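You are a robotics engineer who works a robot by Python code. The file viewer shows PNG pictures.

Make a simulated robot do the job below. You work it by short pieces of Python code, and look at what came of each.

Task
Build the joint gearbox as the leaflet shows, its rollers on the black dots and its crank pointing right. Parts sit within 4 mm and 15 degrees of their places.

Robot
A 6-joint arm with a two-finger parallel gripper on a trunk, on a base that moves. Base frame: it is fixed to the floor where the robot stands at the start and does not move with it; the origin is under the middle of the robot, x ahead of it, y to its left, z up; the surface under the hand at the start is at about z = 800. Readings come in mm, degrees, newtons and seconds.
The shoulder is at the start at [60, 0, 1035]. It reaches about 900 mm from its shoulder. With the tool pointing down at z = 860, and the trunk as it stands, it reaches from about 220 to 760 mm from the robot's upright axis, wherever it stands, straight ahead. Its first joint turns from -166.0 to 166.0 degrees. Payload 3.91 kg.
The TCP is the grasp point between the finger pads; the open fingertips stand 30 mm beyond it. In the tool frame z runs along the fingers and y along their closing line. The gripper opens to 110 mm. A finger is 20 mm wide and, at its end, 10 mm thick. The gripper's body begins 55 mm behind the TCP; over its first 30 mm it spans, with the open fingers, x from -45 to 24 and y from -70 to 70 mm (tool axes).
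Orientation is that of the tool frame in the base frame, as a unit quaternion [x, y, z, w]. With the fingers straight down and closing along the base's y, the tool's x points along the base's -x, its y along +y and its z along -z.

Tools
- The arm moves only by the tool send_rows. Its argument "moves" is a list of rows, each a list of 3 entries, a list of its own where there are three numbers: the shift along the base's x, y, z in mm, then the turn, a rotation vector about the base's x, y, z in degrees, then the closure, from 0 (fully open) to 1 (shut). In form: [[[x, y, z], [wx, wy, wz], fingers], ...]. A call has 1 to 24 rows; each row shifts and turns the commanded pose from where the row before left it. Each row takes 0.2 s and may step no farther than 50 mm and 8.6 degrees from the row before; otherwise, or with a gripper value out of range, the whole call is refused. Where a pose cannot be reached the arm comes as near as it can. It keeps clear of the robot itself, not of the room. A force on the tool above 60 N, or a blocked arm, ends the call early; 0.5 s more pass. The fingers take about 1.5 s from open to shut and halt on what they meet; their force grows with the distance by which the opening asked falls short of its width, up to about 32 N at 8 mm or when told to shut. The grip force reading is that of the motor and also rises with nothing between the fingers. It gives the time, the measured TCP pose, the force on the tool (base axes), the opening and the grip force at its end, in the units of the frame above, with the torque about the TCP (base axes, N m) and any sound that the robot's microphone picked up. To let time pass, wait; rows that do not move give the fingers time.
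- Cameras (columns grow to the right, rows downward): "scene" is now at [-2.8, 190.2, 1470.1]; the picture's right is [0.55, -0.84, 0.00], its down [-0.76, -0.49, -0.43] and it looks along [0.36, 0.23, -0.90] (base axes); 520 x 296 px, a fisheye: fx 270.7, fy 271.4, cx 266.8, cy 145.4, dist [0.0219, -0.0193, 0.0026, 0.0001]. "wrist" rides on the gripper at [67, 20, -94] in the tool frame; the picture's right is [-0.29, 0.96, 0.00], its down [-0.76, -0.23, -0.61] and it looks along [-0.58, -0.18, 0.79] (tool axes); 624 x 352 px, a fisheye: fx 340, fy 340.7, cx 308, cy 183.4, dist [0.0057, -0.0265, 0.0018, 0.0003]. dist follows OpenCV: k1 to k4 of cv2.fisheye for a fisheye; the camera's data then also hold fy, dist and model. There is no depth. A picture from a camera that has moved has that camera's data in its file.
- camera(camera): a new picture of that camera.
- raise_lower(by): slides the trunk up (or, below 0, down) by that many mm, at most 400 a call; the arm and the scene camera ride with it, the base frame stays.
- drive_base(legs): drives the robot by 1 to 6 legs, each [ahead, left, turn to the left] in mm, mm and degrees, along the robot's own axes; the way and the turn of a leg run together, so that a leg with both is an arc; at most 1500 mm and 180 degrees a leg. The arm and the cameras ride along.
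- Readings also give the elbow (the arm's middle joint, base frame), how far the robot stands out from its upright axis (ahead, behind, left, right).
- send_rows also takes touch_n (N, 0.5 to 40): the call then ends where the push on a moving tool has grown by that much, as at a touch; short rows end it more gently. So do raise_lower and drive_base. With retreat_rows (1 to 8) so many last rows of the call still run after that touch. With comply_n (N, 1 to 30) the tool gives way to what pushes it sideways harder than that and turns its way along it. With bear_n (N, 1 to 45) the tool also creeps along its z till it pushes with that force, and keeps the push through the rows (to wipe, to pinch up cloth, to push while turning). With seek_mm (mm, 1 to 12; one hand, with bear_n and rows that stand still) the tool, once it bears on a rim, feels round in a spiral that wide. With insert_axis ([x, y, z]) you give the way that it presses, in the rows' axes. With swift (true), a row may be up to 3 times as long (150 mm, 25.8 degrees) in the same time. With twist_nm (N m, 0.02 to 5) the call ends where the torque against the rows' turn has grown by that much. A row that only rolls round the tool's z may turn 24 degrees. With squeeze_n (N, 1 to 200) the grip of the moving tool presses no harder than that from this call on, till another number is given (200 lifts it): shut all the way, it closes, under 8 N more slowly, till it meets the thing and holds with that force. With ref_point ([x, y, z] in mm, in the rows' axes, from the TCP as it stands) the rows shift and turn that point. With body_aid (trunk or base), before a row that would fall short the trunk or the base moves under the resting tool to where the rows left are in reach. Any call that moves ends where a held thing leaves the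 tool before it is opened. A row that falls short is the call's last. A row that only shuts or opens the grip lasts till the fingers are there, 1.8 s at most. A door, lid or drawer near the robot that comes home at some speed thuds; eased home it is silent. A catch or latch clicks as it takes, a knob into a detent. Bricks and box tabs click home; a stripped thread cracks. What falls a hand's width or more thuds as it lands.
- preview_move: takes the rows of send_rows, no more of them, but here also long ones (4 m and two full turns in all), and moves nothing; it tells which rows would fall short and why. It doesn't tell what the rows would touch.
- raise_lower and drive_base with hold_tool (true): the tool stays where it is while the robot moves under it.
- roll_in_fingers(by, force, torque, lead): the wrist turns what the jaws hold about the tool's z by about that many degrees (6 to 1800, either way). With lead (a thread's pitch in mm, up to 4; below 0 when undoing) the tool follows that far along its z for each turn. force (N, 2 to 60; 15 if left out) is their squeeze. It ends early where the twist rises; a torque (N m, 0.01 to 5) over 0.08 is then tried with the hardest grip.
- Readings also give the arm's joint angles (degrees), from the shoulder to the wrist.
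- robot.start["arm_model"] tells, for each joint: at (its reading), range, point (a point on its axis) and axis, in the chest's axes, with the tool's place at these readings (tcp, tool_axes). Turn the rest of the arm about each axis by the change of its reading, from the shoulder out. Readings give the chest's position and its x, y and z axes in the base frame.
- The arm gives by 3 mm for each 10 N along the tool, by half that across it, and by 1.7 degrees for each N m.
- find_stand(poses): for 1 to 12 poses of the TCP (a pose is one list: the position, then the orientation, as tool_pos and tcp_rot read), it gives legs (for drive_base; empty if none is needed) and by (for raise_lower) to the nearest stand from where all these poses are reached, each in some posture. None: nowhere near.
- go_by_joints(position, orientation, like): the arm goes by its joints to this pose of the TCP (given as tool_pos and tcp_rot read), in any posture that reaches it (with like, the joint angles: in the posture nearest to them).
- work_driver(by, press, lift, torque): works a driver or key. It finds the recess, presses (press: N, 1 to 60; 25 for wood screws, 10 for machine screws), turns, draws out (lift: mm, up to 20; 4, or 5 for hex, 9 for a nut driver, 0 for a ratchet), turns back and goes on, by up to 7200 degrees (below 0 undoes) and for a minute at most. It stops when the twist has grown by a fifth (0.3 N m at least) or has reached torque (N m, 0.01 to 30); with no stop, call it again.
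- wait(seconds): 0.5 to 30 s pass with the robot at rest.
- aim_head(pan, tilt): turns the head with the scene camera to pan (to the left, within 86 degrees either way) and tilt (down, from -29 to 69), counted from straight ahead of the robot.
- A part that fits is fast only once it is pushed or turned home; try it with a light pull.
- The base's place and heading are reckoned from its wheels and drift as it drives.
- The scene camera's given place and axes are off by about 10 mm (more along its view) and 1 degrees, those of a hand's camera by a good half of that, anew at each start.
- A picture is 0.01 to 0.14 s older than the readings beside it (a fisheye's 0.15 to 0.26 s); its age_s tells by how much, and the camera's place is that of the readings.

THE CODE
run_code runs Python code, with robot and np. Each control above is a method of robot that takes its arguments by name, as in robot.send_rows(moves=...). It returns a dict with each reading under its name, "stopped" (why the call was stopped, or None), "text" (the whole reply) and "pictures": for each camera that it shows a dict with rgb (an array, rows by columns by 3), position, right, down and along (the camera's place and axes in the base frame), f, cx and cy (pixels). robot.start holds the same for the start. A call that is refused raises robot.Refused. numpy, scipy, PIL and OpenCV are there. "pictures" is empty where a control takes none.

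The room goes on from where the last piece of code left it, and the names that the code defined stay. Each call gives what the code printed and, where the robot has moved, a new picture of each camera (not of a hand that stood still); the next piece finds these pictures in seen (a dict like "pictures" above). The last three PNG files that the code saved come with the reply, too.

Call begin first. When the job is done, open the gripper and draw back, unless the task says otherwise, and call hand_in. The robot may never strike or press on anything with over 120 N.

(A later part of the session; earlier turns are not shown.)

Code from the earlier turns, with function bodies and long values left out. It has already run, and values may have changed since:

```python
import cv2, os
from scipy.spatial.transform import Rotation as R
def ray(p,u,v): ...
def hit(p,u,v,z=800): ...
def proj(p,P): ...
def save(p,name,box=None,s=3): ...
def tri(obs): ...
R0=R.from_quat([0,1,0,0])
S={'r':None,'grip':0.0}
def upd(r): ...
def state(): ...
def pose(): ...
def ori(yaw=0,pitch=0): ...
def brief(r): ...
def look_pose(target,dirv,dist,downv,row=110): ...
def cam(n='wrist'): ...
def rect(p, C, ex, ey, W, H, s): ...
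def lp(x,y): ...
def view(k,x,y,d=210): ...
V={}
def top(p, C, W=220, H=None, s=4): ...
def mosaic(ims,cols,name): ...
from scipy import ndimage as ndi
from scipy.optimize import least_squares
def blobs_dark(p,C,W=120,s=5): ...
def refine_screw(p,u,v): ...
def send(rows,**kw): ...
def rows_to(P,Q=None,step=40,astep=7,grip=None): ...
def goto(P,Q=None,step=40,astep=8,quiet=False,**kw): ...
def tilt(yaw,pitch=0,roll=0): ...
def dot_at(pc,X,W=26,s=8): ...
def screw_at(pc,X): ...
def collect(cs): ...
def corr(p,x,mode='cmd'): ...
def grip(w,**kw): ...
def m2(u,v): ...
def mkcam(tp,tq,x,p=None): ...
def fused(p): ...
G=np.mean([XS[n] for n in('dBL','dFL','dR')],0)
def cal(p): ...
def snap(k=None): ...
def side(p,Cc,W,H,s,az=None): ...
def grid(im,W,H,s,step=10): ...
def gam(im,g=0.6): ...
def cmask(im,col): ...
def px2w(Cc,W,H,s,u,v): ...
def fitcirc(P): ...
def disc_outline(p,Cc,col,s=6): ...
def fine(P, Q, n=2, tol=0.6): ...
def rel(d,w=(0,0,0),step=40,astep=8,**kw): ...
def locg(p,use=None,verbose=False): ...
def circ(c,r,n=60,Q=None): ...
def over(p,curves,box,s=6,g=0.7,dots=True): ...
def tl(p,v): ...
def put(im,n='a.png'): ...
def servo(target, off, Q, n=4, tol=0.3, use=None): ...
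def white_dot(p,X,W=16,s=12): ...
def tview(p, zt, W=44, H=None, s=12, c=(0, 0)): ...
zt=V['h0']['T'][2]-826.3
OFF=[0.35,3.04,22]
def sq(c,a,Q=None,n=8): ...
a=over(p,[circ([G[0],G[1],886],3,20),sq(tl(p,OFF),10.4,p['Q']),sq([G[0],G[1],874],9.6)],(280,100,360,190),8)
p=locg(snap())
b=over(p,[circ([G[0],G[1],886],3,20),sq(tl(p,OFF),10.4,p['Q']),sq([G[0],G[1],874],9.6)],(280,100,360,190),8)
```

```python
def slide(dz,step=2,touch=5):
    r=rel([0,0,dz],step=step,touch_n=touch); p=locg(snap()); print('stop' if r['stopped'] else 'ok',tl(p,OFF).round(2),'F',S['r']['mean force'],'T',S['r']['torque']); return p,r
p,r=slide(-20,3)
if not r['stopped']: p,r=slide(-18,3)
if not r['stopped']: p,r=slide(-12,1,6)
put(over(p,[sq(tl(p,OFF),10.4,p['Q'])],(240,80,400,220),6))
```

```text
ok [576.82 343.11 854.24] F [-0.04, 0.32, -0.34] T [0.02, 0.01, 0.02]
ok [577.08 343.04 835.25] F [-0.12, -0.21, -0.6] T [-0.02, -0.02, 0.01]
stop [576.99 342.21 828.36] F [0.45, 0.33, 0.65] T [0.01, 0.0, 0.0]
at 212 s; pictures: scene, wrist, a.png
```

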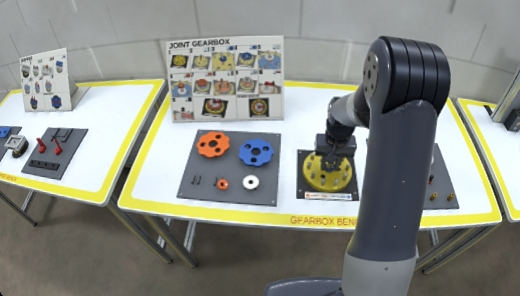

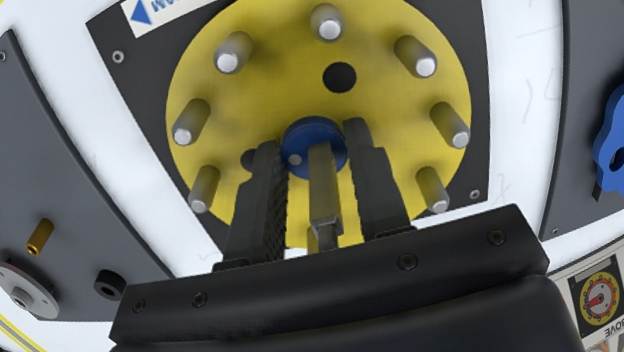

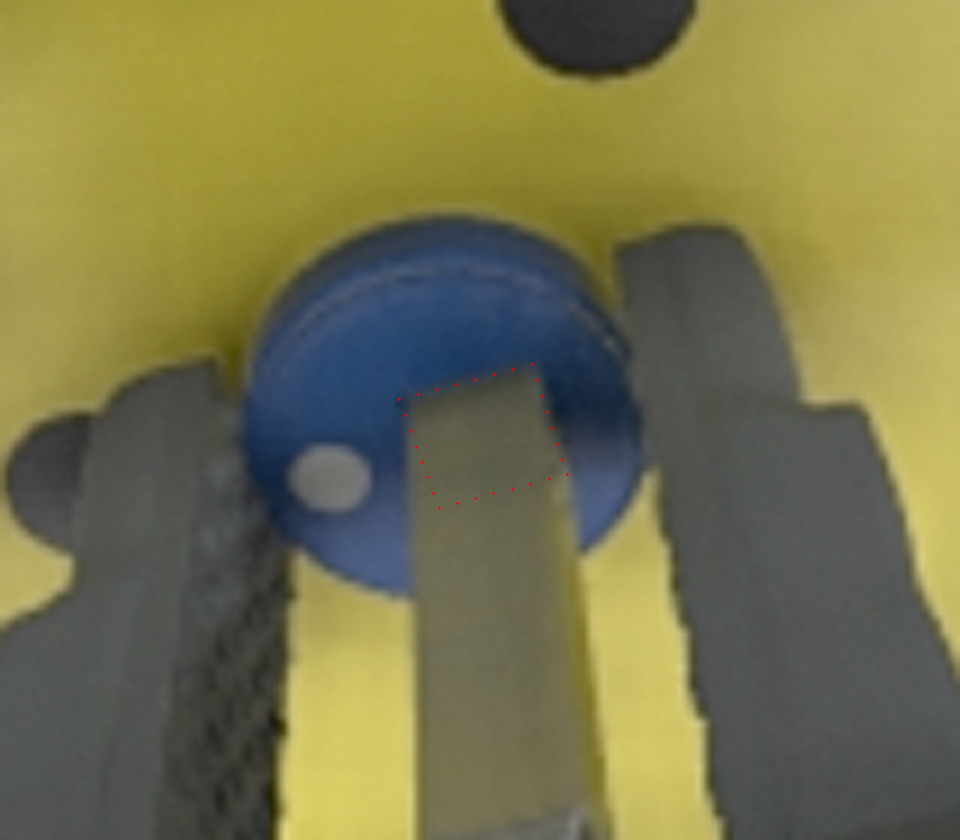

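```python
brief(grip(44)); brief(rel([0,0,80],step=20))
p=locg(snap('a2'),verbose=True)
put(grid(gam(top(p,[G[0],G[1],828],60,60,12)),60,60,12,5))
# cycloid outline, valley at angle 0
def cyc(Rp=60,rp=6.4,e=3,N=10,n=1440):
    t=np.linspace(0,2*np.pi,n,endpoint=False)
    x=Rp*np.cos(t)-e*np.cos(N*t); y=Rp*np.sin(t)-e*np.sin(N*t)
    dx=-Rp*np.sin(t)+e*N*np.sin(N*t); dy=Rp*np.cos(t)-e*N*np.cos(N*t); L=np.hypot(dx,dy)
    return np.c_[x-rp*dy/L,y+rp*dx/L]
D=cyc()
pins=60*np.c_[np.cos(np.radians(np.arange(10)*36)),np.sin(np.radians(np.arange(10)*36))]
def rect_dist(u0,u1,v0,v1,P):
    du=np.maximum(np.maximum(u0-P[:,0],P[:,0]-u1),0); dv=np.maximum(np.maximum(v0-P[:,1],P[:,1]-v1),0); return np.hypot(du,dv).min()-6
out=[]
for phi in np.arange(0,181,1.):
    v=np.array([np.cos(np.radians(phi)),np.sin(np.radians(phi))]); u=np.array([-v[1],v[0]]); M=np.c_[u,v]
    d=D@M; P=(pins-[3,0])@M
    for off in np.arange(0,40,1.):
        sel=abs(d[:,1]-off)<10; a,b=d[sel,0].max(),d[sel,0].min()
        if a-b>108: continue
        va=d[sel][np.argmax(d[sel,0]),1]; vb=d[sel][np.argmin(d[sel,0]),1]
        c1=rect_dist(a,a+11,off-10,off+10,P); c2=rect_dist(b-11,b,off-10,off+10,P)
        out.append((min(c1,c2),phi,off,a-b,(a+b)/2,c1,c2,va,vb))
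out=np.array(out); out=out[np.argsort(-out[:,0])]
np.set_printoptions(suppress=True,linewidth=150)
print(out[:25].round(1))
```

```text
pos [577.6 339.7 850.5] zyx [ 0.57  0.   -0.11] F [1.0, -0.1, -0.5] T [-0.05, -0.01, 0.0] w 44.4 gf 0.0 stop None t 213.2
pos [576.8 340.  933.5] zyx [ 0.57  0.   -0.11] F [-0.2, -0.2, -0.2] T [0.0, 0.01, 0.01] w 44.4 gf 0.1 stop None t 214.3
locg ['dFL', 'dR', 'sBL', 'sFR'] [-0.22 -0.29 -0.16 -0.01  0.01 -0.04] cost 0.5
[[  7.3   0.   39.   97.2   0.    7.3   7.3  29.   29. ]
 [  6.5   0.   38.   98.3  -0.    6.5   6.5  28.1  28.1]
 [  6.4   1.   39.   97.    0.    6.5   6.4  29.2  29.1]
 [  5.9  37.   39.   96.5  -0.2   5.9   7.9  29.1  29.1]
 [  5.7  36.   38.   97.5   0.    5.7   5.9  28.1  28.2]
 [  5.5   1.   38.   98.1  -0.    5.5   7.   28.2  28.2]
 [  5.5   0.   37.   99.3   0.    5.5   5.5  27.1  27.1]
 [  5.5   2.   39.   96.8   0.1   5.5   5.5  29.   29.1]
 [  4.9  36.   37.   98.5   0.2   4.9   4.9  27.2  27.2]
 [  4.9  37.   38.   97.8   0.    4.9   6.9  28.1  28.1]
 [  4.8  38.   39.   96.8  -0.1   4.8   7.5  29.1  29. ]
 [  4.8  36.   39.   96.1  -0.2   4.8   6.9  29.1  29.2]
 [  4.7  35.   38.   97.1   0.    4.7   4.9  28.   28. ]
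 [  4.5   3.   39.   96.5   0.2   4.5   4.5  29.1  29.1]
 [  4.5   2.   38.   98.2  -0.    4.5   6.3  28.   28. ]
 [  4.5   1.   37.   99.2  -0.1   4.5   6.5  27.2  27.2]
 [  4.5   0.   36.  100.2   0.    4.5   4.5  26.   26. ]
 [  3.9  35.   37.   98.1   0.2   5.4   3.9  27.2  27. ]
 [  3.9  36.   36.   99.5   0.5   3.9   3.9  26.   26.2]
 [  3.9  37.   37.   98.8   0.2   3.9   5.9  27.2  27.1]
 [  3.8  38.   38.   98.2   0.    3.8   7.8  28.   28. ]
 [  3.8  39.   39.   97.   -0.    3.8   6.6  29.1  29.2]
 [  3.6  35.   39.   95.6  -0.4   3.6   5.9  29.1  29. ]
 [  3.5   4.   39.   96.1   0.2   3.5   3.5  29.2  29.1]
 [  3.5  34.   38.   96.4  -0.1   3.5   4.   28.1  28.1]]
at 215 s; pictures: scene, wrist, a.png
```

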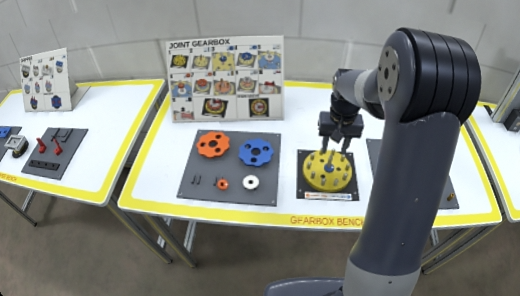

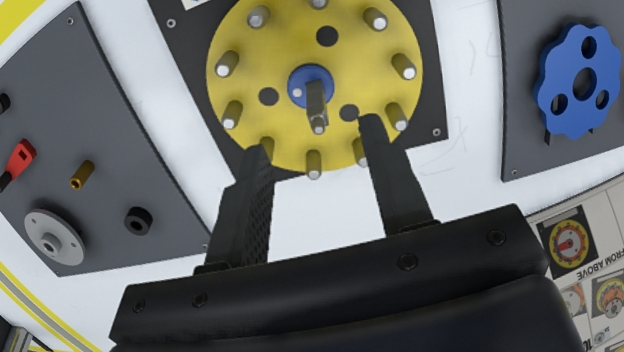

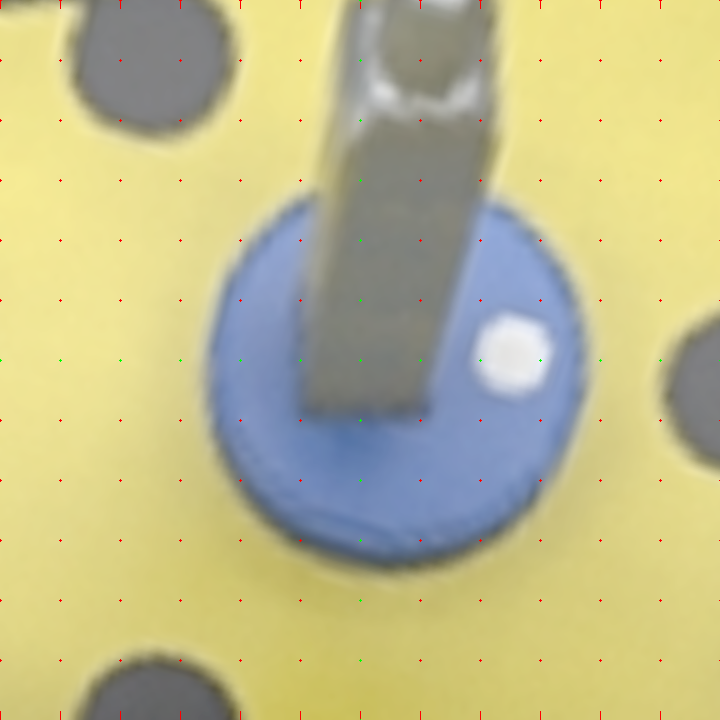

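```python
def evalg(phi,off,hw=10,th=11,e=3,D=D):
    v=np.array([np.cos(np.radians(phi)),np.sin(np.radians(phi))]); u=np.array([-v[1],v[0]]); M=np.c_[u,v]
    d=D@M; P=(pins-[e,0])@M; tg=np.roll(d,-1,0)-np.roll(d,1,0); na=np.degrees(np.arctan(tg[:,0]/tg[:,1]))
    sel=abs(d[:,1]-off)<hw; ia,ib=np.argmax(d[sel,0]),np.argmin(d[sel,0]); a,b=d[sel,0][ia],d[sel,0][ib]
    c1=rect_dist(a,a+th,off-hw,off+hw,P); c2=rect_dist(b-th,b,off-hw,off+hw,P)
    return np.array([phi,off,a-b,(a+b)/2,c1,c2,d[sel,1][ia],d[sel,1][ib],na[sel][ia],na[sel][ib]])
for off in range(10,38,2):
    o=out[out[:,2]==off]
    for row in o[:2]: print(evalg(row[1],off).round(1))
def rot2(a): a=np.radians(a); return np.array([[np.cos(a),-np.sin(a)],[np.sin(a),np.cos(a)]])
def disc3(c,ang,z,D=D,k=8): P=D[::k]@rot2(ang).T+c[:2]; return np.c_[P,np.full(len(P),z)]
put(over(V['l3'],[disc3(np.array([622.1,571.1]),175.46,826.3),circ([622.1,571.1,826.3],16.3)]+[circ([622.1+34*np.cos(np.radians(a)),571.1+34*np.sin(np.radians(a)),826.3],10.2,30) for a in(175.46,55.46,295.46)],(215,0,405,180),6))
```

```text
[  2.   12.  106.3   1.1  -6.   -6.    2.    2.2 -28.6  31.1]
[  1.   12.  106.3   0.5  -6.   -6.    2.2   2.  -31.3  32.8]
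[125.   14.  107.3   0.8  -2.7  -4.8   4.1  17.1 -28.6  -0.2]
[162.   14.  104.8   0.5  -4.9  -4.9   4.1  19.1 -34.9   0.2]
[126.   16.  106.8   0.3  -1.8  -1.8   6.2  16.5 -33.9  -0.3]
[125.   16.  106.    0.2  -0.7  -2.8   6.1  17.1 -35.9  -0.2]
[ 89.   18.  107.9   0.    0.6   1.    8.1  14.7 -33.4   0.4]
[126.   18.  105.4  -0.4   0.2   0.2   8.1  16.5 -39.5  -0.3]
[127.   20.  104.6  -1.1   1.2   3.1  10.1  15.8 -40.4  -0.4]
[162.   20.  102.3  -0.7   1.1   1.1  21.5  19.1   0.    0.2]
[ 93.   22.  108.   -0.8   0.9   1.5  12.   12.2 -38.1   1.2]
[128.   22.  103.7  -1.8   0.8   1.1  12.1  15.1 -38.2  -0.4]
[ 95.   24.  107.3  -1.1   1.1   0.4  14.   14.1 -40.8  13. ]
[ 96.   24.  107.8  -0.9   1.4  -0.2  14.1  14.2 -38.   16. ]
[ 96.   26.  105.2  -1.5  -0.3  -0.9  16.1  16.1 -46.9  23. ]
[131.   26.  102.4  -2.9  -0.6  -1.1  16.   16.3 -33.9  11. ]
[132.   28.  100.8  -3.2  -1.8  -2.1  18.3  18.  -26.   20. ]
[131.   28.  100.8  -3.2  -2.7  -1.6  18.1  18.2 -21.   18. ]
[  0.   30.  102.3   0.   -1.5  -1.5  20.2  20.2   0.4  -0.4]
[ 36.   30.  102.    1.3  -2.1  -2.1  20.1  22.6  -8.3  -0.4]
[  0.   32.  102.1   0.    0.5   0.5  22.2  22.2  -6.6   6.6]
[ 36.   32.  101.5   1.1  -0.1  -0.1  22.2  22.6 -16.   -0.4]
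[  0.   34.  101.4   0.    2.5   2.5  24.2  24.2 -14.2  14.2]
[ 36.   34.  100.8   0.8   1.9   1.9  24.   24.2 -23.    5.3]
[  0.   36.  100.2   0.    4.5   4.5  26.   26.  -21.   21. ]
[ 36.   36.   99.5   0.5   3.9   3.9  26.   26.2 -31.   12.5]
at 215 s; pictures: a.png
```

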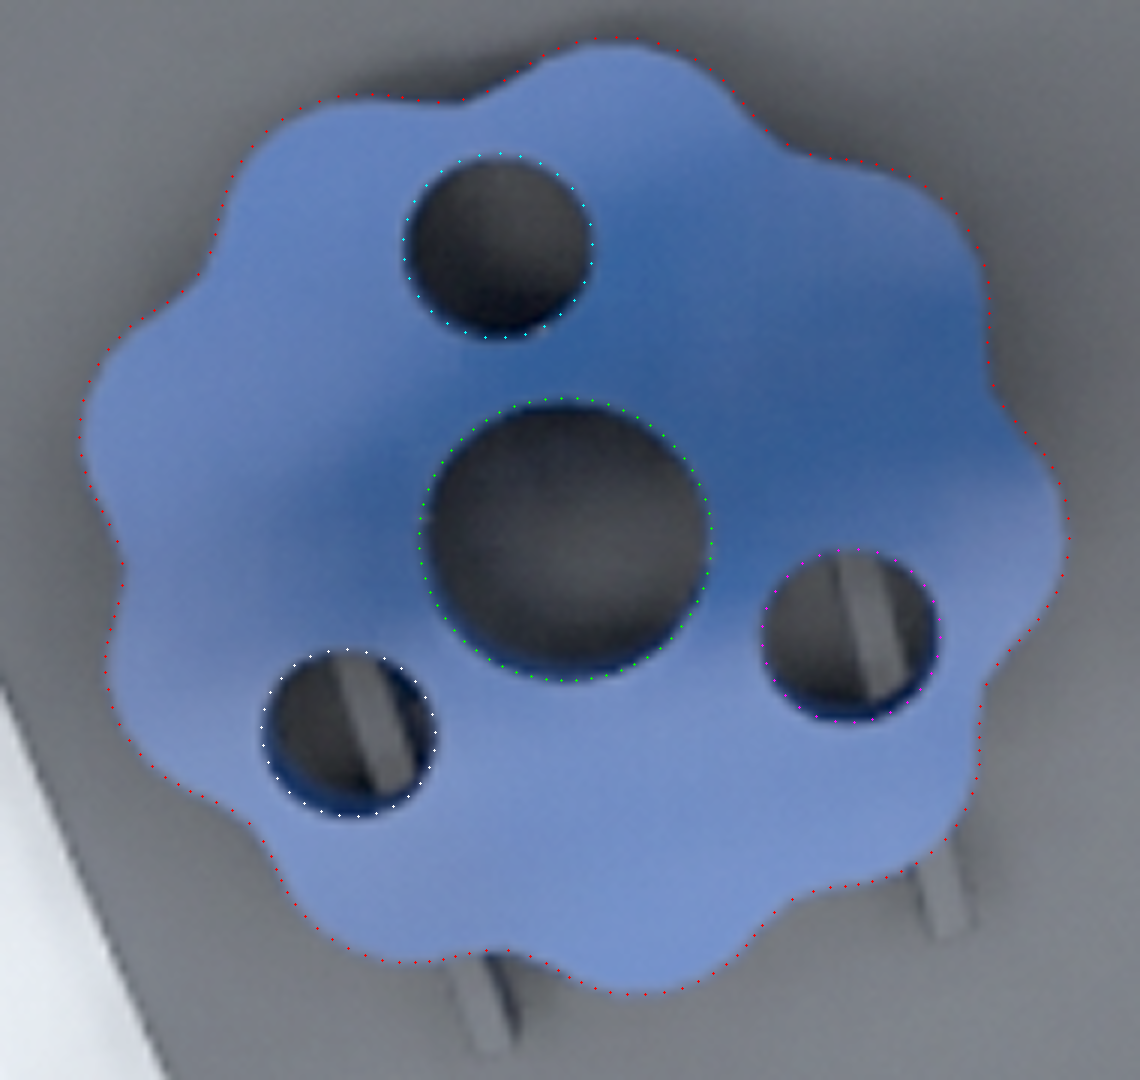

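```python
def disc_model(kind,rp=6.6):
    Dm=cyc(rp=rp)[::6]; tg=np.roll(Dm,-1,0)-np.roll(Dm,1,0); N=np.c_[tg[:,1],-tg[:,0]]; N/=np.linalg.norm(N,axis=1)[:,None]
    Ps=[Dm];Ns=[N]
    a0=0 if kind=='blue' else 180
    for c,r_ in [((0,0),16.3)]+[((34*np.cos(np.radians(a0+a)),34*np.sin(np.radians(a0+a))),10.2) for a in(0,120,240)]:
        t=np.linspace(0,2*np.pi,int(r_*3),endpoint=False); u=np.c_[np.cos(t),np.sin(t)]
        Ps.append(c+r_*u);Ns.append(-u)
    return np.vstack(Ps),np.vstack(Ns)
def chan(p,col):
    f=p['rgb'].astype(np.float32)
    if col=='blue': return f[...,2]-f[...,0]
    if col=='orange': return f[...,0]-f[...,2]
    if col=='red': return f[...,0]-f[...,1]
    if col=='white': return f.min(2)
    if col=='dark': return -f.mean(2)
def edges(p,P3,N3,col,rng=2.0,minc=15,Zup=np.array([0,0,1.])):
    # P3 points on the top face, N3 outward normals; only edges whose wall is hidden
    away=((P3-p['position'])*N3).sum(1)>3
    ch=chan(p,col); ts=np.linspace(-rng,rng,41)
    Q=(P3[:,None]+ts[None,:,None]*N3[:,None]).reshape(-1,3); uv=proj(p,Q).astype(np.float32).reshape(len(P3),len(ts),2)
    ok=away&(uv[...,0].min(1)>2)&(uv[...,0].max(1)<621)&(uv[...,1].min(1)>2)&(uv[...,1].max(1)<349)
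    v=cv2.remap(ch,uv[...,0],uv[...,1],cv2.INTER_CUBIC)
    g=-ndi.gaussian_filter1d(v,2.5,axis=1,order=1); i=g[:,4:-4].argmax(1)+4
    ok&=(v[:,:5].mean(1)-v[:,-5:].mean(1)>minc)&(i>4)&(i<36)
    return ok,uv[np.arange(len(P3)),i]
def fitpart(views,model,x0,col,free=(0,1,2),iters=3,rng=2.0,frame=None,verbose=True,minc=15):
    # x = x,y,ang,z,tiltx,tilty,grow ; frame: None (world) or function p->(origin,Rot)
    Pm,Nm=model; x=np.array(x0,float); free=list(free)
    def place(x,p):
        Rm=R.from_rotvec([x[4],x[5],0],degrees=True)*R.from_euler('z',x[2],degrees=True)
        P3=Rm.apply(np.c_[Pm+x[6]*Nm,np.zeros(len(Pm))])+[x[0],x[1],x[3]]; N3=Rm.apply(np.c_[Nm,np.zeros(len(Pm))])
        if frame: o,Qf=frame(p); P3=Qf.apply(P3)+o; N3=Qf.apply(N3)
        return P3,N3
    for it in range(iters):
        E=[]
        for p in views:
            P3,N3=place(x,p); ok,uv=edges(p,P3,N3,col,rng if it==0 else min(rng,2.0),minc)
            n2=proj(p,P3+np.cross([0,0,1],N3)*.1)-proj(p,P3); n2=np.c_[n2[:,1],-n2[:,0]]; n2/=np.linalg.norm(n2,axis=1)[:,None]
            E.append((p,ok,uv,n2))
        def res(y):
            xx=x.copy(); xx[free]=y
            return np.concatenate([((proj(p,place(xx,p)[0])-uv)*n2).sum(1)[ok] for p,ok,uv,n2 in E])
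        s_=least_squares(res,x[free],loss='cauchy',f_scale=0.4); x[free]=s_.x
    if verbose: print('fit',x.round(2),'n',len(s_.fun),'med',np.median(abs(s_.fun)).round(2))
    return x
MB=disc_model('blue'); MO=disc_model('orange')
goto([600,450,950],ori(0),quiet=True); grip(110)
goto([636.3,541.3,900],ori(-64.5),quiet=True); snap('b0')
xb=fitpart([V[k] for k in('l3','l2','b0')],MB,[622.1,571.1,-64.5,826.3,0,0,0],'blue',free=(0,1,2,3,6))
for k in('l3','l2','b0'): fitpart([V[k]],MB,xb,'blue')
```

```text
fit [622.08 570.73 -64.45 827.15   0.     0.    -0.25] n 670 med 0.45
fit [622.29 570.97 -64.56 827.15   0.     0.    -0.25] n 274 med 0.27
fit [621.67 570.71 -64.6  827.15   0.     0.    -0.25] n 183 med 0.32
fit [622.04 570.13 -64.42 827.15   0.     0.    -0.25] n 213 med 0.42
at 220 s; pictures: scene, wrist
```

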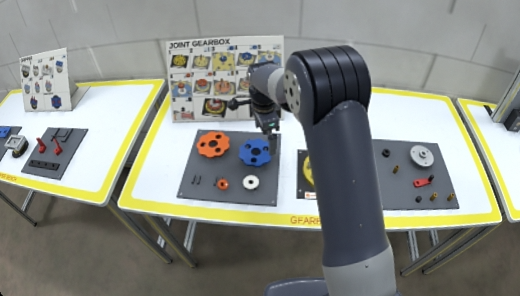

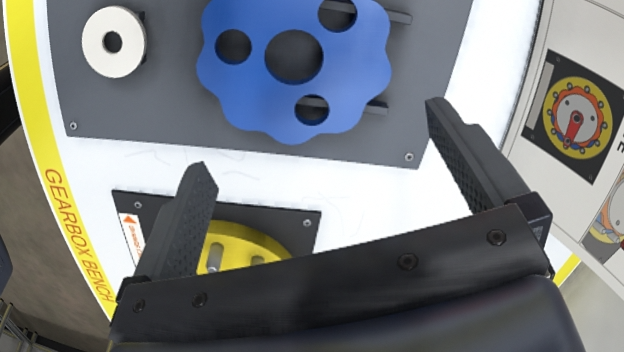

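```python
def toolframe(p): return p['T'],p['Q']*R0   # hand frame with z up (x ahead at yaw 0)
def yaw_of(Q): return (Q*R0.inv()).as_euler('ZYX',degrees=True)[0]
def dirv(a): return np.array([np.cos(np.radians(a)),np.sin(np.radians(a)),0])
def align_disc(x0,model,col,z,off=33.2,n=3):
    for i in range(n+1):
        p=snap(); x=fitpart([p],model,x0,col,verbose=False)
        Pt=np.array([x[0],x[1],z])+off*dirv(x[2]); e=Pt-p['T']; ew=(ori(x[2])*p['Q'].inv()).as_rotvec(degrees=True)
        print(x[:3].round(2),e.round(2),ew.round(2))
        if (np.linalg.norm(e[:2])<0.4 and abs(e[2])<0.6 and np.linalg.norm(ew)<0.45) or i==n: break
        send([[e.tolist(),(ew*0.7).tolist(),S['grip']]])
    return p,x
xb[3]=826.6
goto([636.3,541,862],ori(-64.5),step=10,quiet=True)
p,x=align_disc(xb,MB,'blue',861)
def fingers(p,z=30):
    w_=p['w']/2; return np.array([tl(p,[a,s_*b,z]) for s_ in(-1,1) for a,b in [(a,w_) for a in np.linspace(-10,10,11)]+[(a,w_+10) for a in np.linspace(-10,10,11)]])
F=fingers(p); F[:,2]=826.6
put(over(p,[disc3(x,x[2],826.6),F],(150,0,480,220),4))
```

```text
[621.98 569.66 -64.39] [-1.28 -0.33 -0.4 ] [0.2  0.3  0.01]
[622.26 570.85 -64.47] [ 0.53 -0.32  0.31] [ 0.  -0.1  0. ]
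[622.26 570.87 -64.46] [ 0.54 -0.3   0.31] [ 0.   -0.1   0.01]
[622.3  569.7  -64.51] [-0.32  0.1  -0.46] [ 0.04 -0.09 -0.05]
at 224 s; pictures: scene, wrist, a.png
```

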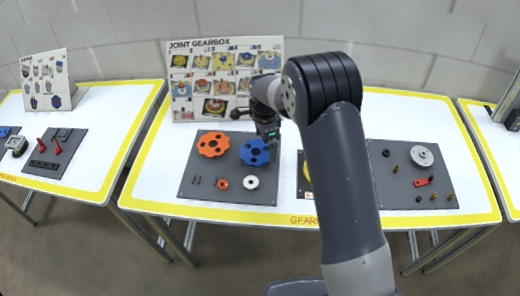

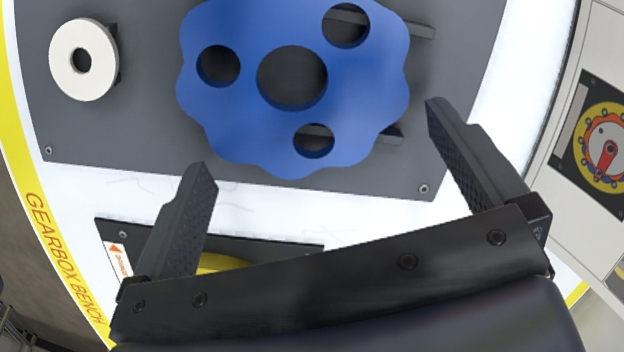

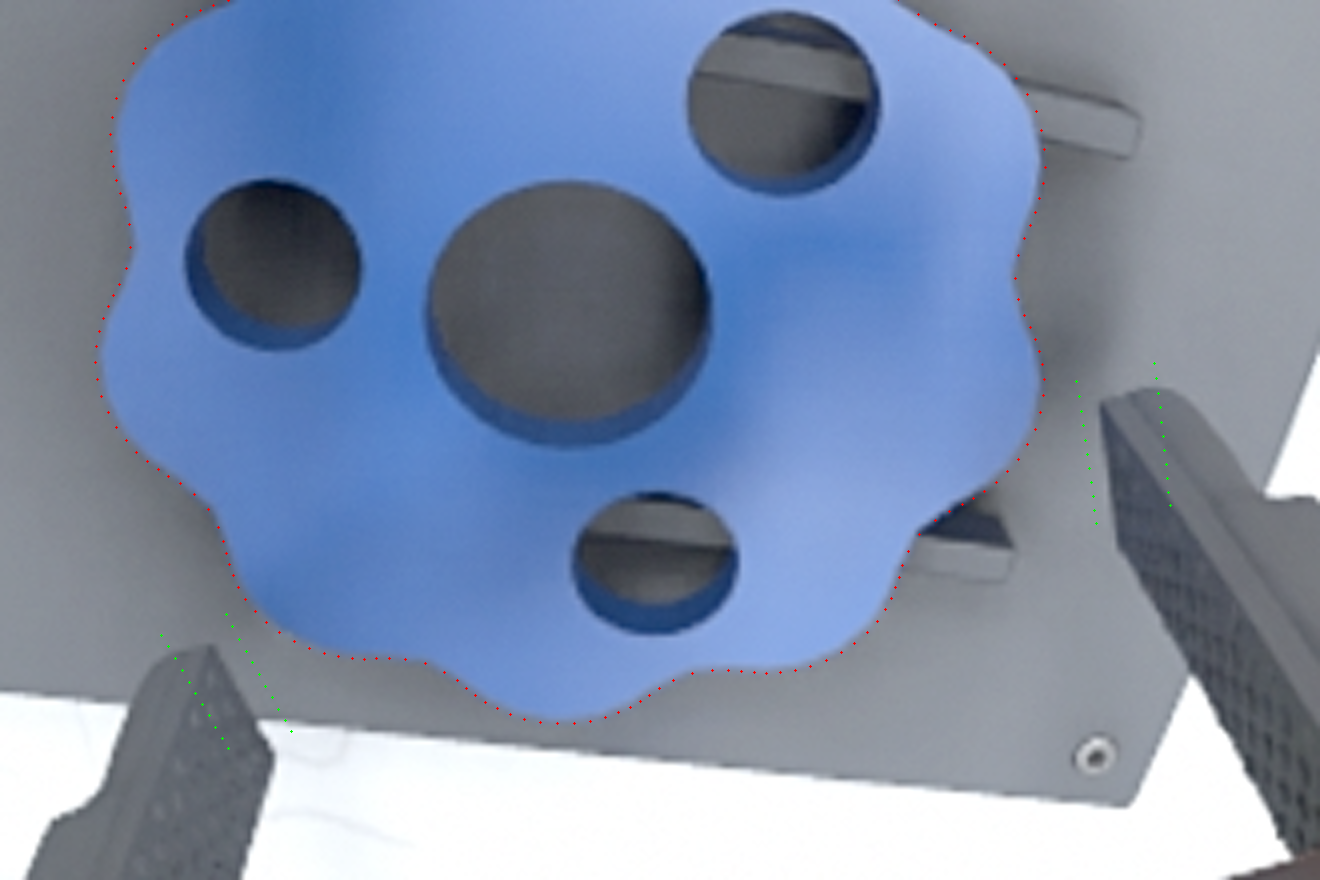

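```python
brief(rel([0,0,-12],step=3,touch_n=3))
p,x=align_disc(xb,MB,'blue',848.8,n=2)
def inhand(p,model,x0,col,free=(0,1,2),**kw): return fitpart([p],model,x0,col,free=free,frame=toolframe,**kw)
hb=inhand(p,MB,[-33.2,0,0,826.6-p['T'][2],0,0,-.25],'blue')
brief(grip(104.5))
brief(grip(0,squeeze_n=25))
p=snap('hb0'); print(p['T'],S['r']['mean force'],p['w'])
hb=inhand(p,MB,hb,'blue',rng=3)
inhand(p,MB,hb,'blue',free=(0,1,2,3,4,5))
```

```text
pos [637.  539.8 848.9] zyx [-64.42   0.04  -0.16] F [-0.1, 0.7, 0.3] T [-0.01, 0.01, 0.02] w 109.6 gf 0.1 stop None t 225.9
[622.   569.95 -64.46] [-0.82  0.59  0.05] [ 0.01 -0.08 -0.05]
[620.56 570.85 -64.57] [0.2  0.15 0.28] [ 0.05 -0.13 -0.12]
fit [-33.26   0.41  -0.12 -21.92   0.     0.    -0.25] n 225 med 0.52
pos [633.8 540.6 849. ] zyx [-64.42  -0.03  -0.26] F [-0.4, 0.5, 0.2] T [-0.03, 0.0, 0.04] w 104.6 gf 0.0 stop None t 228.0
pos [635.8 539.3 850.5] zyx [-64.42   0.04  -0.16] F [0.5, 0.1, 0.0] T [-0.01, -0.01, 0.02] w 0.1 gf 24.8 stop None t 231.2
[636.07418242 539.8146256  849.99280823] [-0.21, 0.05, -0.48] 0.1
fit [-33.4    8.16  -7.51 -21.92   0.     0.    -0.25] n 13 med 1.14
fit [-37.32  11.06 -13.59 -10.04  -0.39  10.45  -0.25] n 21 med 0.16
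at 232 s; pictures: scene, wrist
```

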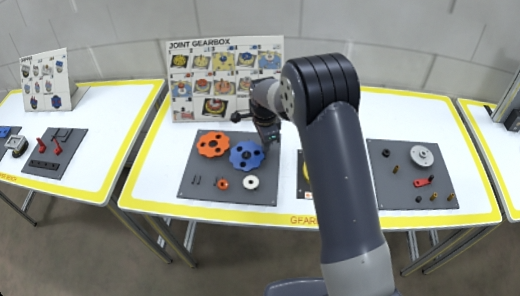

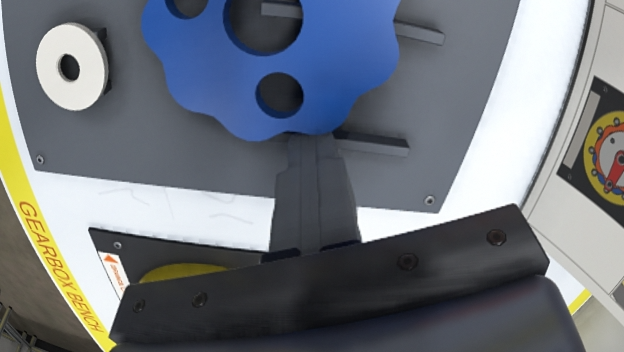

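```python
brief(rel(3*dirv(-64.5),step=2))
brief(rel([0,0,50],step=15))
grip(110)
goto([615,585,915],ori(-64.5),quiet=True); p=snap('b1')
goto([590,595,900],ori(0,10),quiet=True); p=snap('b2')
mosaic([gam(V[k]['rgb'],.8) for k in('b1','b2')],1,'a.png')
put(grid(gam(top(V['b1'],[610,595,826.6],160,160,6)),160,160,6),'b.png')
```

```text
pos [636.4 538.4 851. ] zyx [-64.52   0.1   -0.06] F [-0.5, 0.5, 0.4] T [-0.04, -0.03, 0.0] w 0.1 gf 24.4 stop None t 232.4
pos [636.9 538.1 898.7] zyx [-64.42   0.1   -0.06] F [0.2, -0.1, 0.4] T [0.01, -0.02, -0.01] w 0.1 gf 24.4 stop None t 233.8
at 240 s; pictures: scene, wrist, a.png, b.png
```

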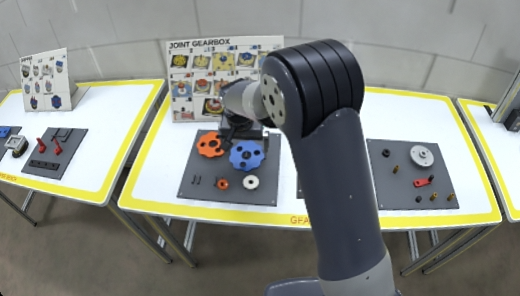

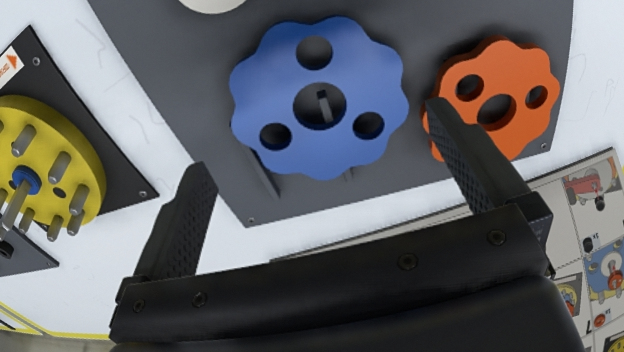

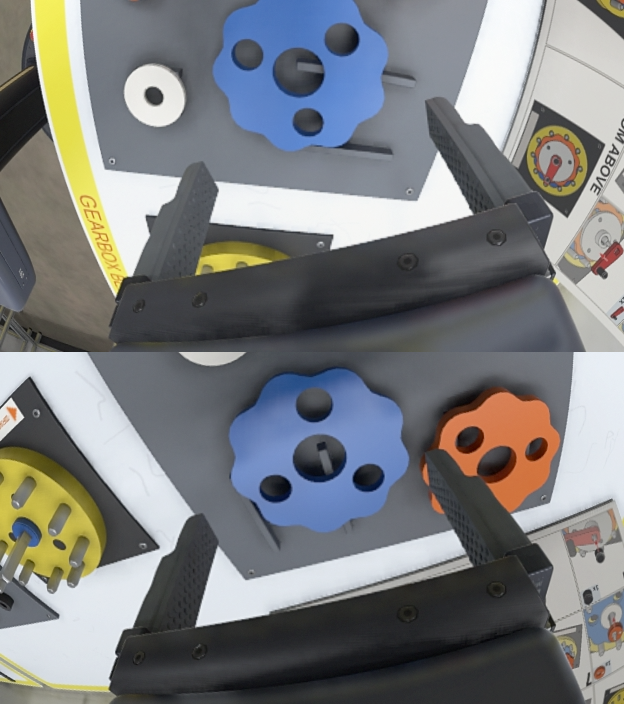

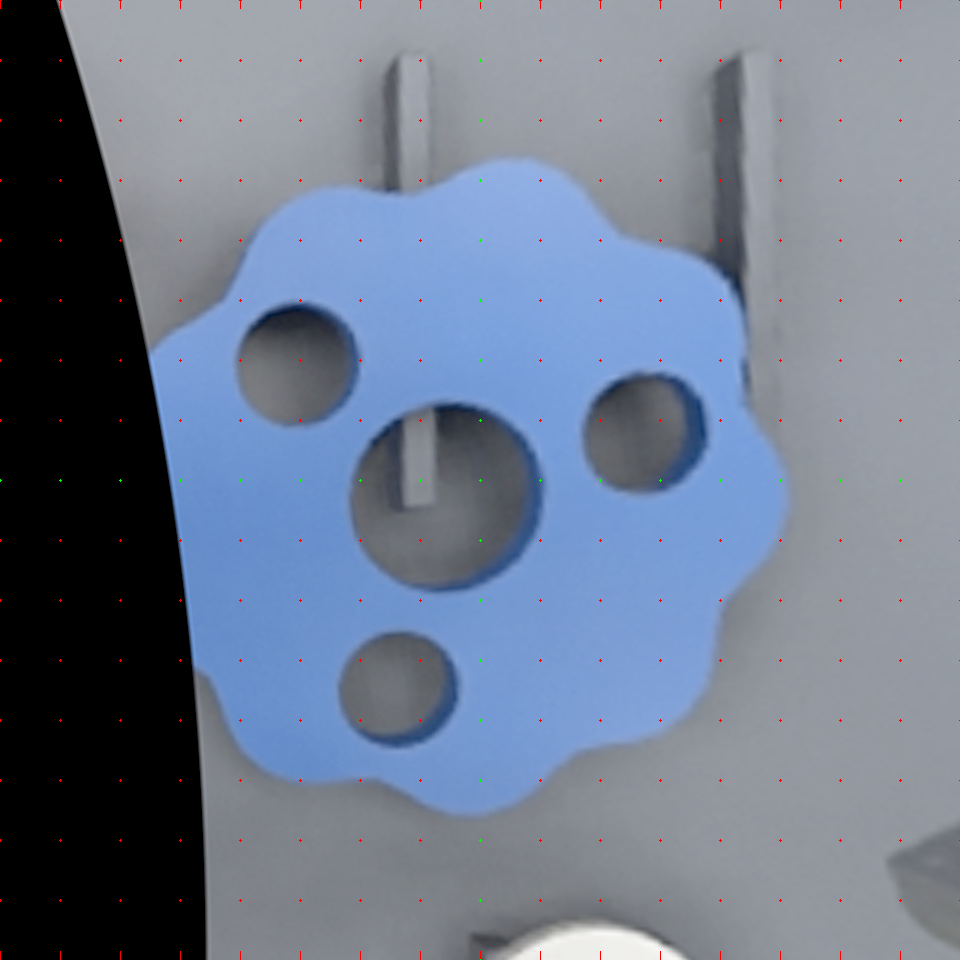

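```python
x0=[606,600.5,-72.5,822,0,-8,-.25]
x=fitpart([V['b1'],V['b2']],MB,x0,'blue',free=(0,1,2,3,4,5),rng=4,iters=2)
x=fitpart([V['b1'],V['b2']],MB,x,'blue',free=(0,1,2,3,4,5),rng=3,iters=4)
def partR(x): return R.from_rotvec([x[4],x[5],0],degrees=True)*R.from_euler('z',x[2],degrees=True)
def partP(x,model): return partR(x).apply(np.c_[model[0],np.zeros(len(model[0]))])+[x[0],x[1],x[3]]
xb=x.copy(); P3=partP(x,MB); print(P3[:,2].min(),P3[:,2].max())
mosaic([over(V['b1'],[P3],(200,0,420,200),3),over(V['b2'],[P3],(210,0,430,200),3)],2,'a.png')
D2=cyc(rp=6.7); res=[]
for phi in np.arange(0,181,1.):
    for off in np.arange(14,32,.5):
        g=evalg(phi,off,D=D2)
        if g[2]<107 and abs(g[8])<2 and abs(g[9])<2 and min(g[4],g[5])>0.5: res.append(g)
res=np.array(res); res=res[np.argsort(-res[:,4:6].min(1))]; print(res[:30].round(1))
```

```text
fit [606.79 599.1  -71.46 823.2   -2.71  -8.1   -0.25] n 440 med 0.36
fit [606.77 599.1  -71.43 823.23  -2.69  -8.14  -0.25] n 442 med 0.33
814.9776948930372 831.5980865821795
code43:4: RuntimeWarning: divide by zero encountered in divide
  d=D@M; P=(pins-[e,0])@M; tg=np.roll(d,-1,0)-np.roll(d,1,0); na=np.degrees(np.arctan(tg[:,0]/tg[:,1]))
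[[162.   20.5 101.7  -0.7   1.6   1.6  21.5  19.1   0.    0.2]
 [162.   21.  101.7  -0.7   1.2   2.1  21.5  19.1   0.    0.2]
 [162.   20.  101.7  -0.7   1.1   1.1  21.5  19.1   0.    0.2]
 [163.   21.  101.6  -1.1   1.1   1.2  22.2  18.5  -0.2   0. ]
 [163.   21.5 101.6  -1.1   1.5   0.8  22.2  18.5  -0.2   0. ]
 [162.   21.5 101.7  -0.7   0.7   1.7  21.5  19.1   0.    0.2]
 [162.   19.5 101.7  -0.7   0.6   0.6  21.5  19.1   0.    0.2]
 [161.   20.5 101.7  -0.4   0.8   0.6  20.9  19.8   0.2   0.3]
 [163.   20.5 101.6  -1.1   0.6   1.7  22.2  18.5  -0.2   0. ]]
at 240 s; pictures: a.png
```

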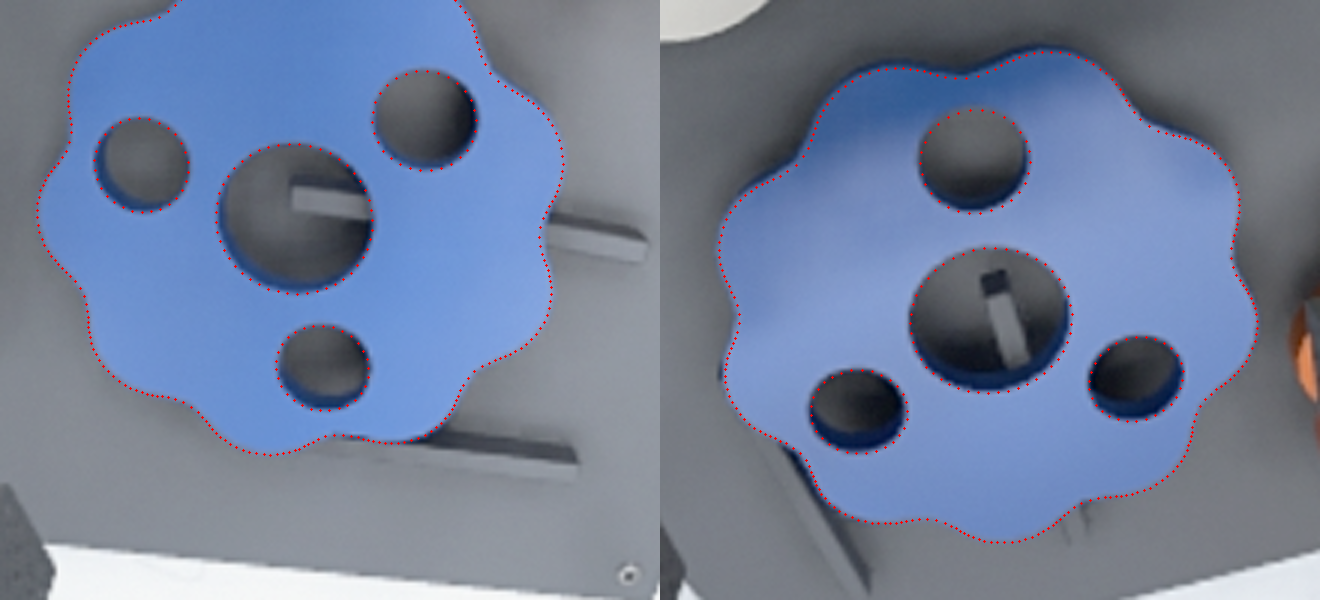

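```python
def grasp_pose(x,phi,off,h,uo=0):
    Rd=partR(x)*R.from_euler('z',phi,degrees=True)
    return np.array([x[0],x[1],x[3]])+Rd.apply([off,uo,h]),Rd*R0
def align(x0,model,col,phi,off,h,uo=0,n=3,free=(0,1,2),tol=0.4):
    for i in range(n+1):
        p=snap(); x=fitpart([p],model,x0,col,free=free,verbose=False)
        Pt,Q=grasp_pose(x,phi,off,h,uo); e=Pt-p['T']; ew=(Q*p['Q'].inv()).as_rotvec(degrees=True)
        print(x[:3].round(2),e.round(2),ew.round(2))
        if (np.linalg.norm(e[:2])<tol and abs(e[2])<0.7 and np.linalg.norm(ew)<0.45) or i==n: break
        send([[e.tolist(),(ew*0.7).tolist(),S['grip']]])
    return p,x
P,Q=grasp_pose(xb,162,20.5,75,-0.7); goto(P,Q); snap('b3')
xb=fitpart([V['b1'],V['b2'],V['b3']],MB,xb,'blue',free=(0,1,2,3,4,5))
P,Q=grasp_pose(xb,162,20.5,36,-0.7); goto(P,Q,step=10)
p,x=align(xb,MB,'blue',162,20.5,35,-0.7)
put(over(p,[partP(x,MB),fingers(p,35)],(150,0,480,220),4))
```

```text
pos [597.3 622.7 894.5] zyx [90.53  3.04 -7.69] F [-0.6, -1.4, 0.0] T [-0.01, 0.01, 0.0] w 109.6 gf 0.1 stop None t 242.6
fit [606.5  598.88 -71.43 823.14  -2.53  -8.34  -0.25] n 677 med 0.47
pos [602.9 621.  856.7] zyx [90.31  2.54 -8.19] F [-0.6, -0.4, -0.3] T [0.01, 0.0, 0.0] w 109.6 gf 0.0 stop None t 244.3
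[605.99 599.46 -71.76] [-1.4   0.55  0.35] [-0.07 -0.21 -0.22]
[605.64 598.54 -71.45] [ 0.44 -0.56  0.62] [-0.11 -0.14  0.09]
[605.92 598.63 -71.37] [ 0.38  0.61 -0.28] [-0.14 -0.18  0.16]
[606.41 598.92 -71.36] [ 0.01 -0.64 -0.5 ] [0.27 0.16 0.07]
at 248 s; pictures: scene, wrist, a.png
```

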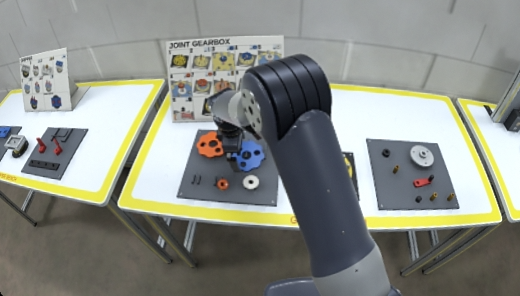

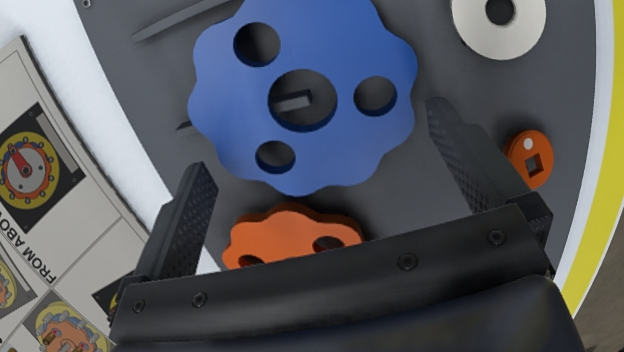

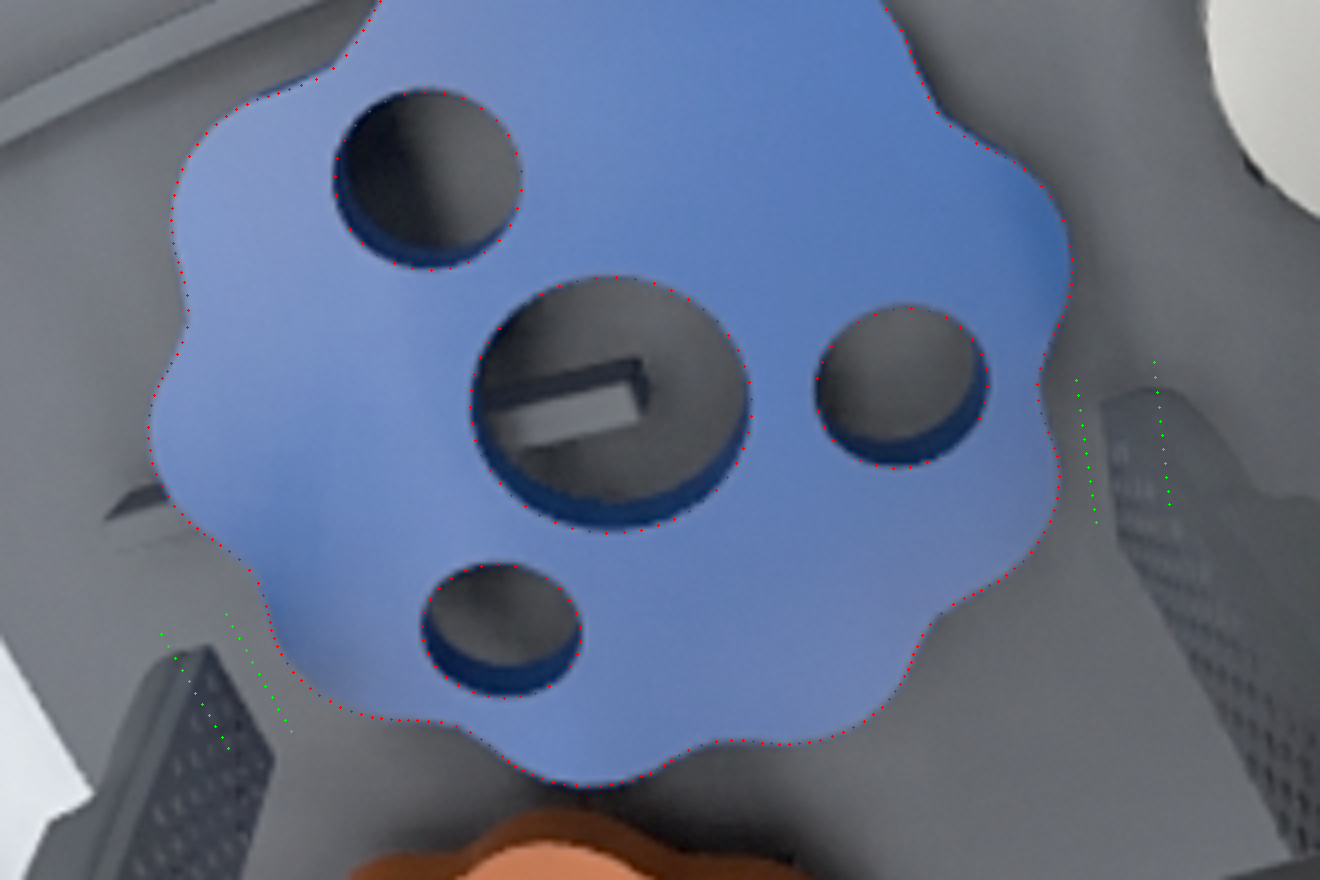

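```python
brief(rel(p['Q'].apply([0,0,12]),step=3,touch_n=3))
p,x=align(xb,MB,'blue',162,20.5,22.8,-0.7,n=3)
def hand0(x,p):
    o,Qf=toolframe(p); c=Qf.inv().apply(np.array([x[0],x[1],x[3]])-o); Rr=Qf.inv()*partR(x)
    n=Rr.apply([0,0,1]); ax=np.cross([0,0,1],n); ax=ax/max(np.linalg.norm(ax),1e-9)*np.degrees(np.arccos(min(1,n[2])))
    a=(R.from_rotvec(ax,degrees=True).inv()*Rr).as_euler('ZYX',degrees=True)[0]
    return np.array([c[0],c[1],a,c[2],ax[0],ax[1],x[6]])
hb=hand0(x,p); print(hb.round(2))
for w_ in(105,101.5,98):
    grip(w_); p=snap(); print(p['w'],S['r']['finger_force'],S['r']['mean force']); hb=inhand(p,MB,hb,'blue',rng=3)
```

```text
pos [602.8 619.8 848.1] zyx [90.27  2.86 -8.51] F [0.5, 0.1, 0.5] T [0.05, 0.03, -0.02] w 109.6 gf 0.1 stop stopped in row 4: the force on the tool changed by as much as was asked; the commanded pose now lies on the row's line, as far along as the tool got t 249.6
[605.59 599.86 -71.84] [ 0.64  0.62 -2.76] [ 0.32  0.18 -0.32]
[606.13 600.48 -72.  ] [ 0.75  0.53 -2.81] [ 0.29 -0.41 -0.54]
[605.85 599.66 -71.9 ] [ 0.27  0.67 -1.81] [-0.14 -0.87 -0.27]
[606.02 599.75 -71.85] [ 0.37  0.72 -1.7 ] [-0.3  -0.87 -0.23]
[ -19.85    0.29 -162.22  -24.39   -0.85    0.34   -0.25]
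105.3 1.9 [-5.13, -3.83, 15.62]
fit [ -20.01   -1.67 -162.3   -24.39   -0.85    0.34   -0.25] n 242 med 0.97
102.6 4.5 [-10.07, -4.7, 15.23]
fit [ -19.89   -1.24 -161.25  -24.39   -0.85    0.34   -0.25] n 221 med 1.11
101.1 11.8 [-10.51, -4.43, 14.36]
fit [ -19.95   -1.06 -160.84  -24.39   -0.85    0.34   -0.25] n 207 med 1.0
at 256 s; pictures: scene, wrist
```

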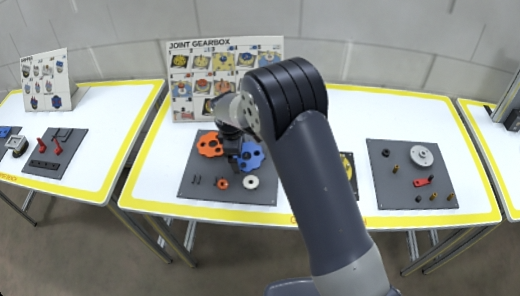

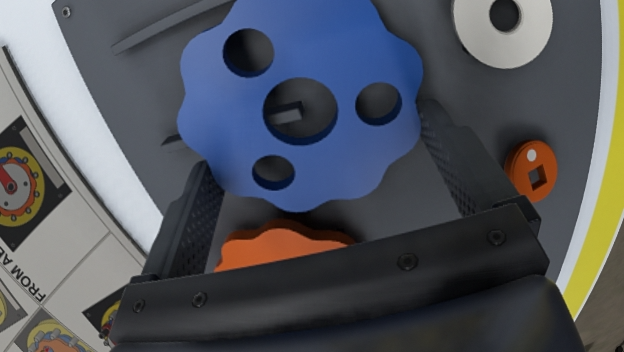

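```python
brief(grip(108))
brief(rel([0,0,6],step=2))
p=snap('b4'); print(S['r']['mean force'],p['T'])
h2=inhand(p,MB,hb,'blue',free=(0,1,2,3,4,5),rng=3,iters=4)
x=fitpart([p],MB,xb,'blue',free=(0,1,2,3,4,5),rng=3,iters=4)
put(over(p,[partP(x,MB),fingers(p,30)],(150,0,480,220),4))
```

```text
pos [601.4 620.7 845. ] zyx [90.32  2.7  -6.88] F [0.5, -0.2, 0.3] T [0.04, 0.04, 0.04] w 107.9 gf 0.0 stop None t 257.6
pos [601.1 622.4 847.4] zyx [89.81  2.67 -8.36] F [-2.7, -1.8, 4.2] T [-0.03, 0.42, 0.16] w 108.7 gf 2.1 stop None t 258.4
[-3.94, -1.82, 4.61] [601.29937853 622.24973189 847.79170077]
fit [ -21.92    1.91 -159.66  -23.96    0.23   -0.55   -0.25] n 238 med 0.24
fit [602.89 599.22 -69.54 824.86  -2.16  -8.21  -0.25] n 238 med 0.23
at 259 s; pictures: scene, wrist, a.png
```

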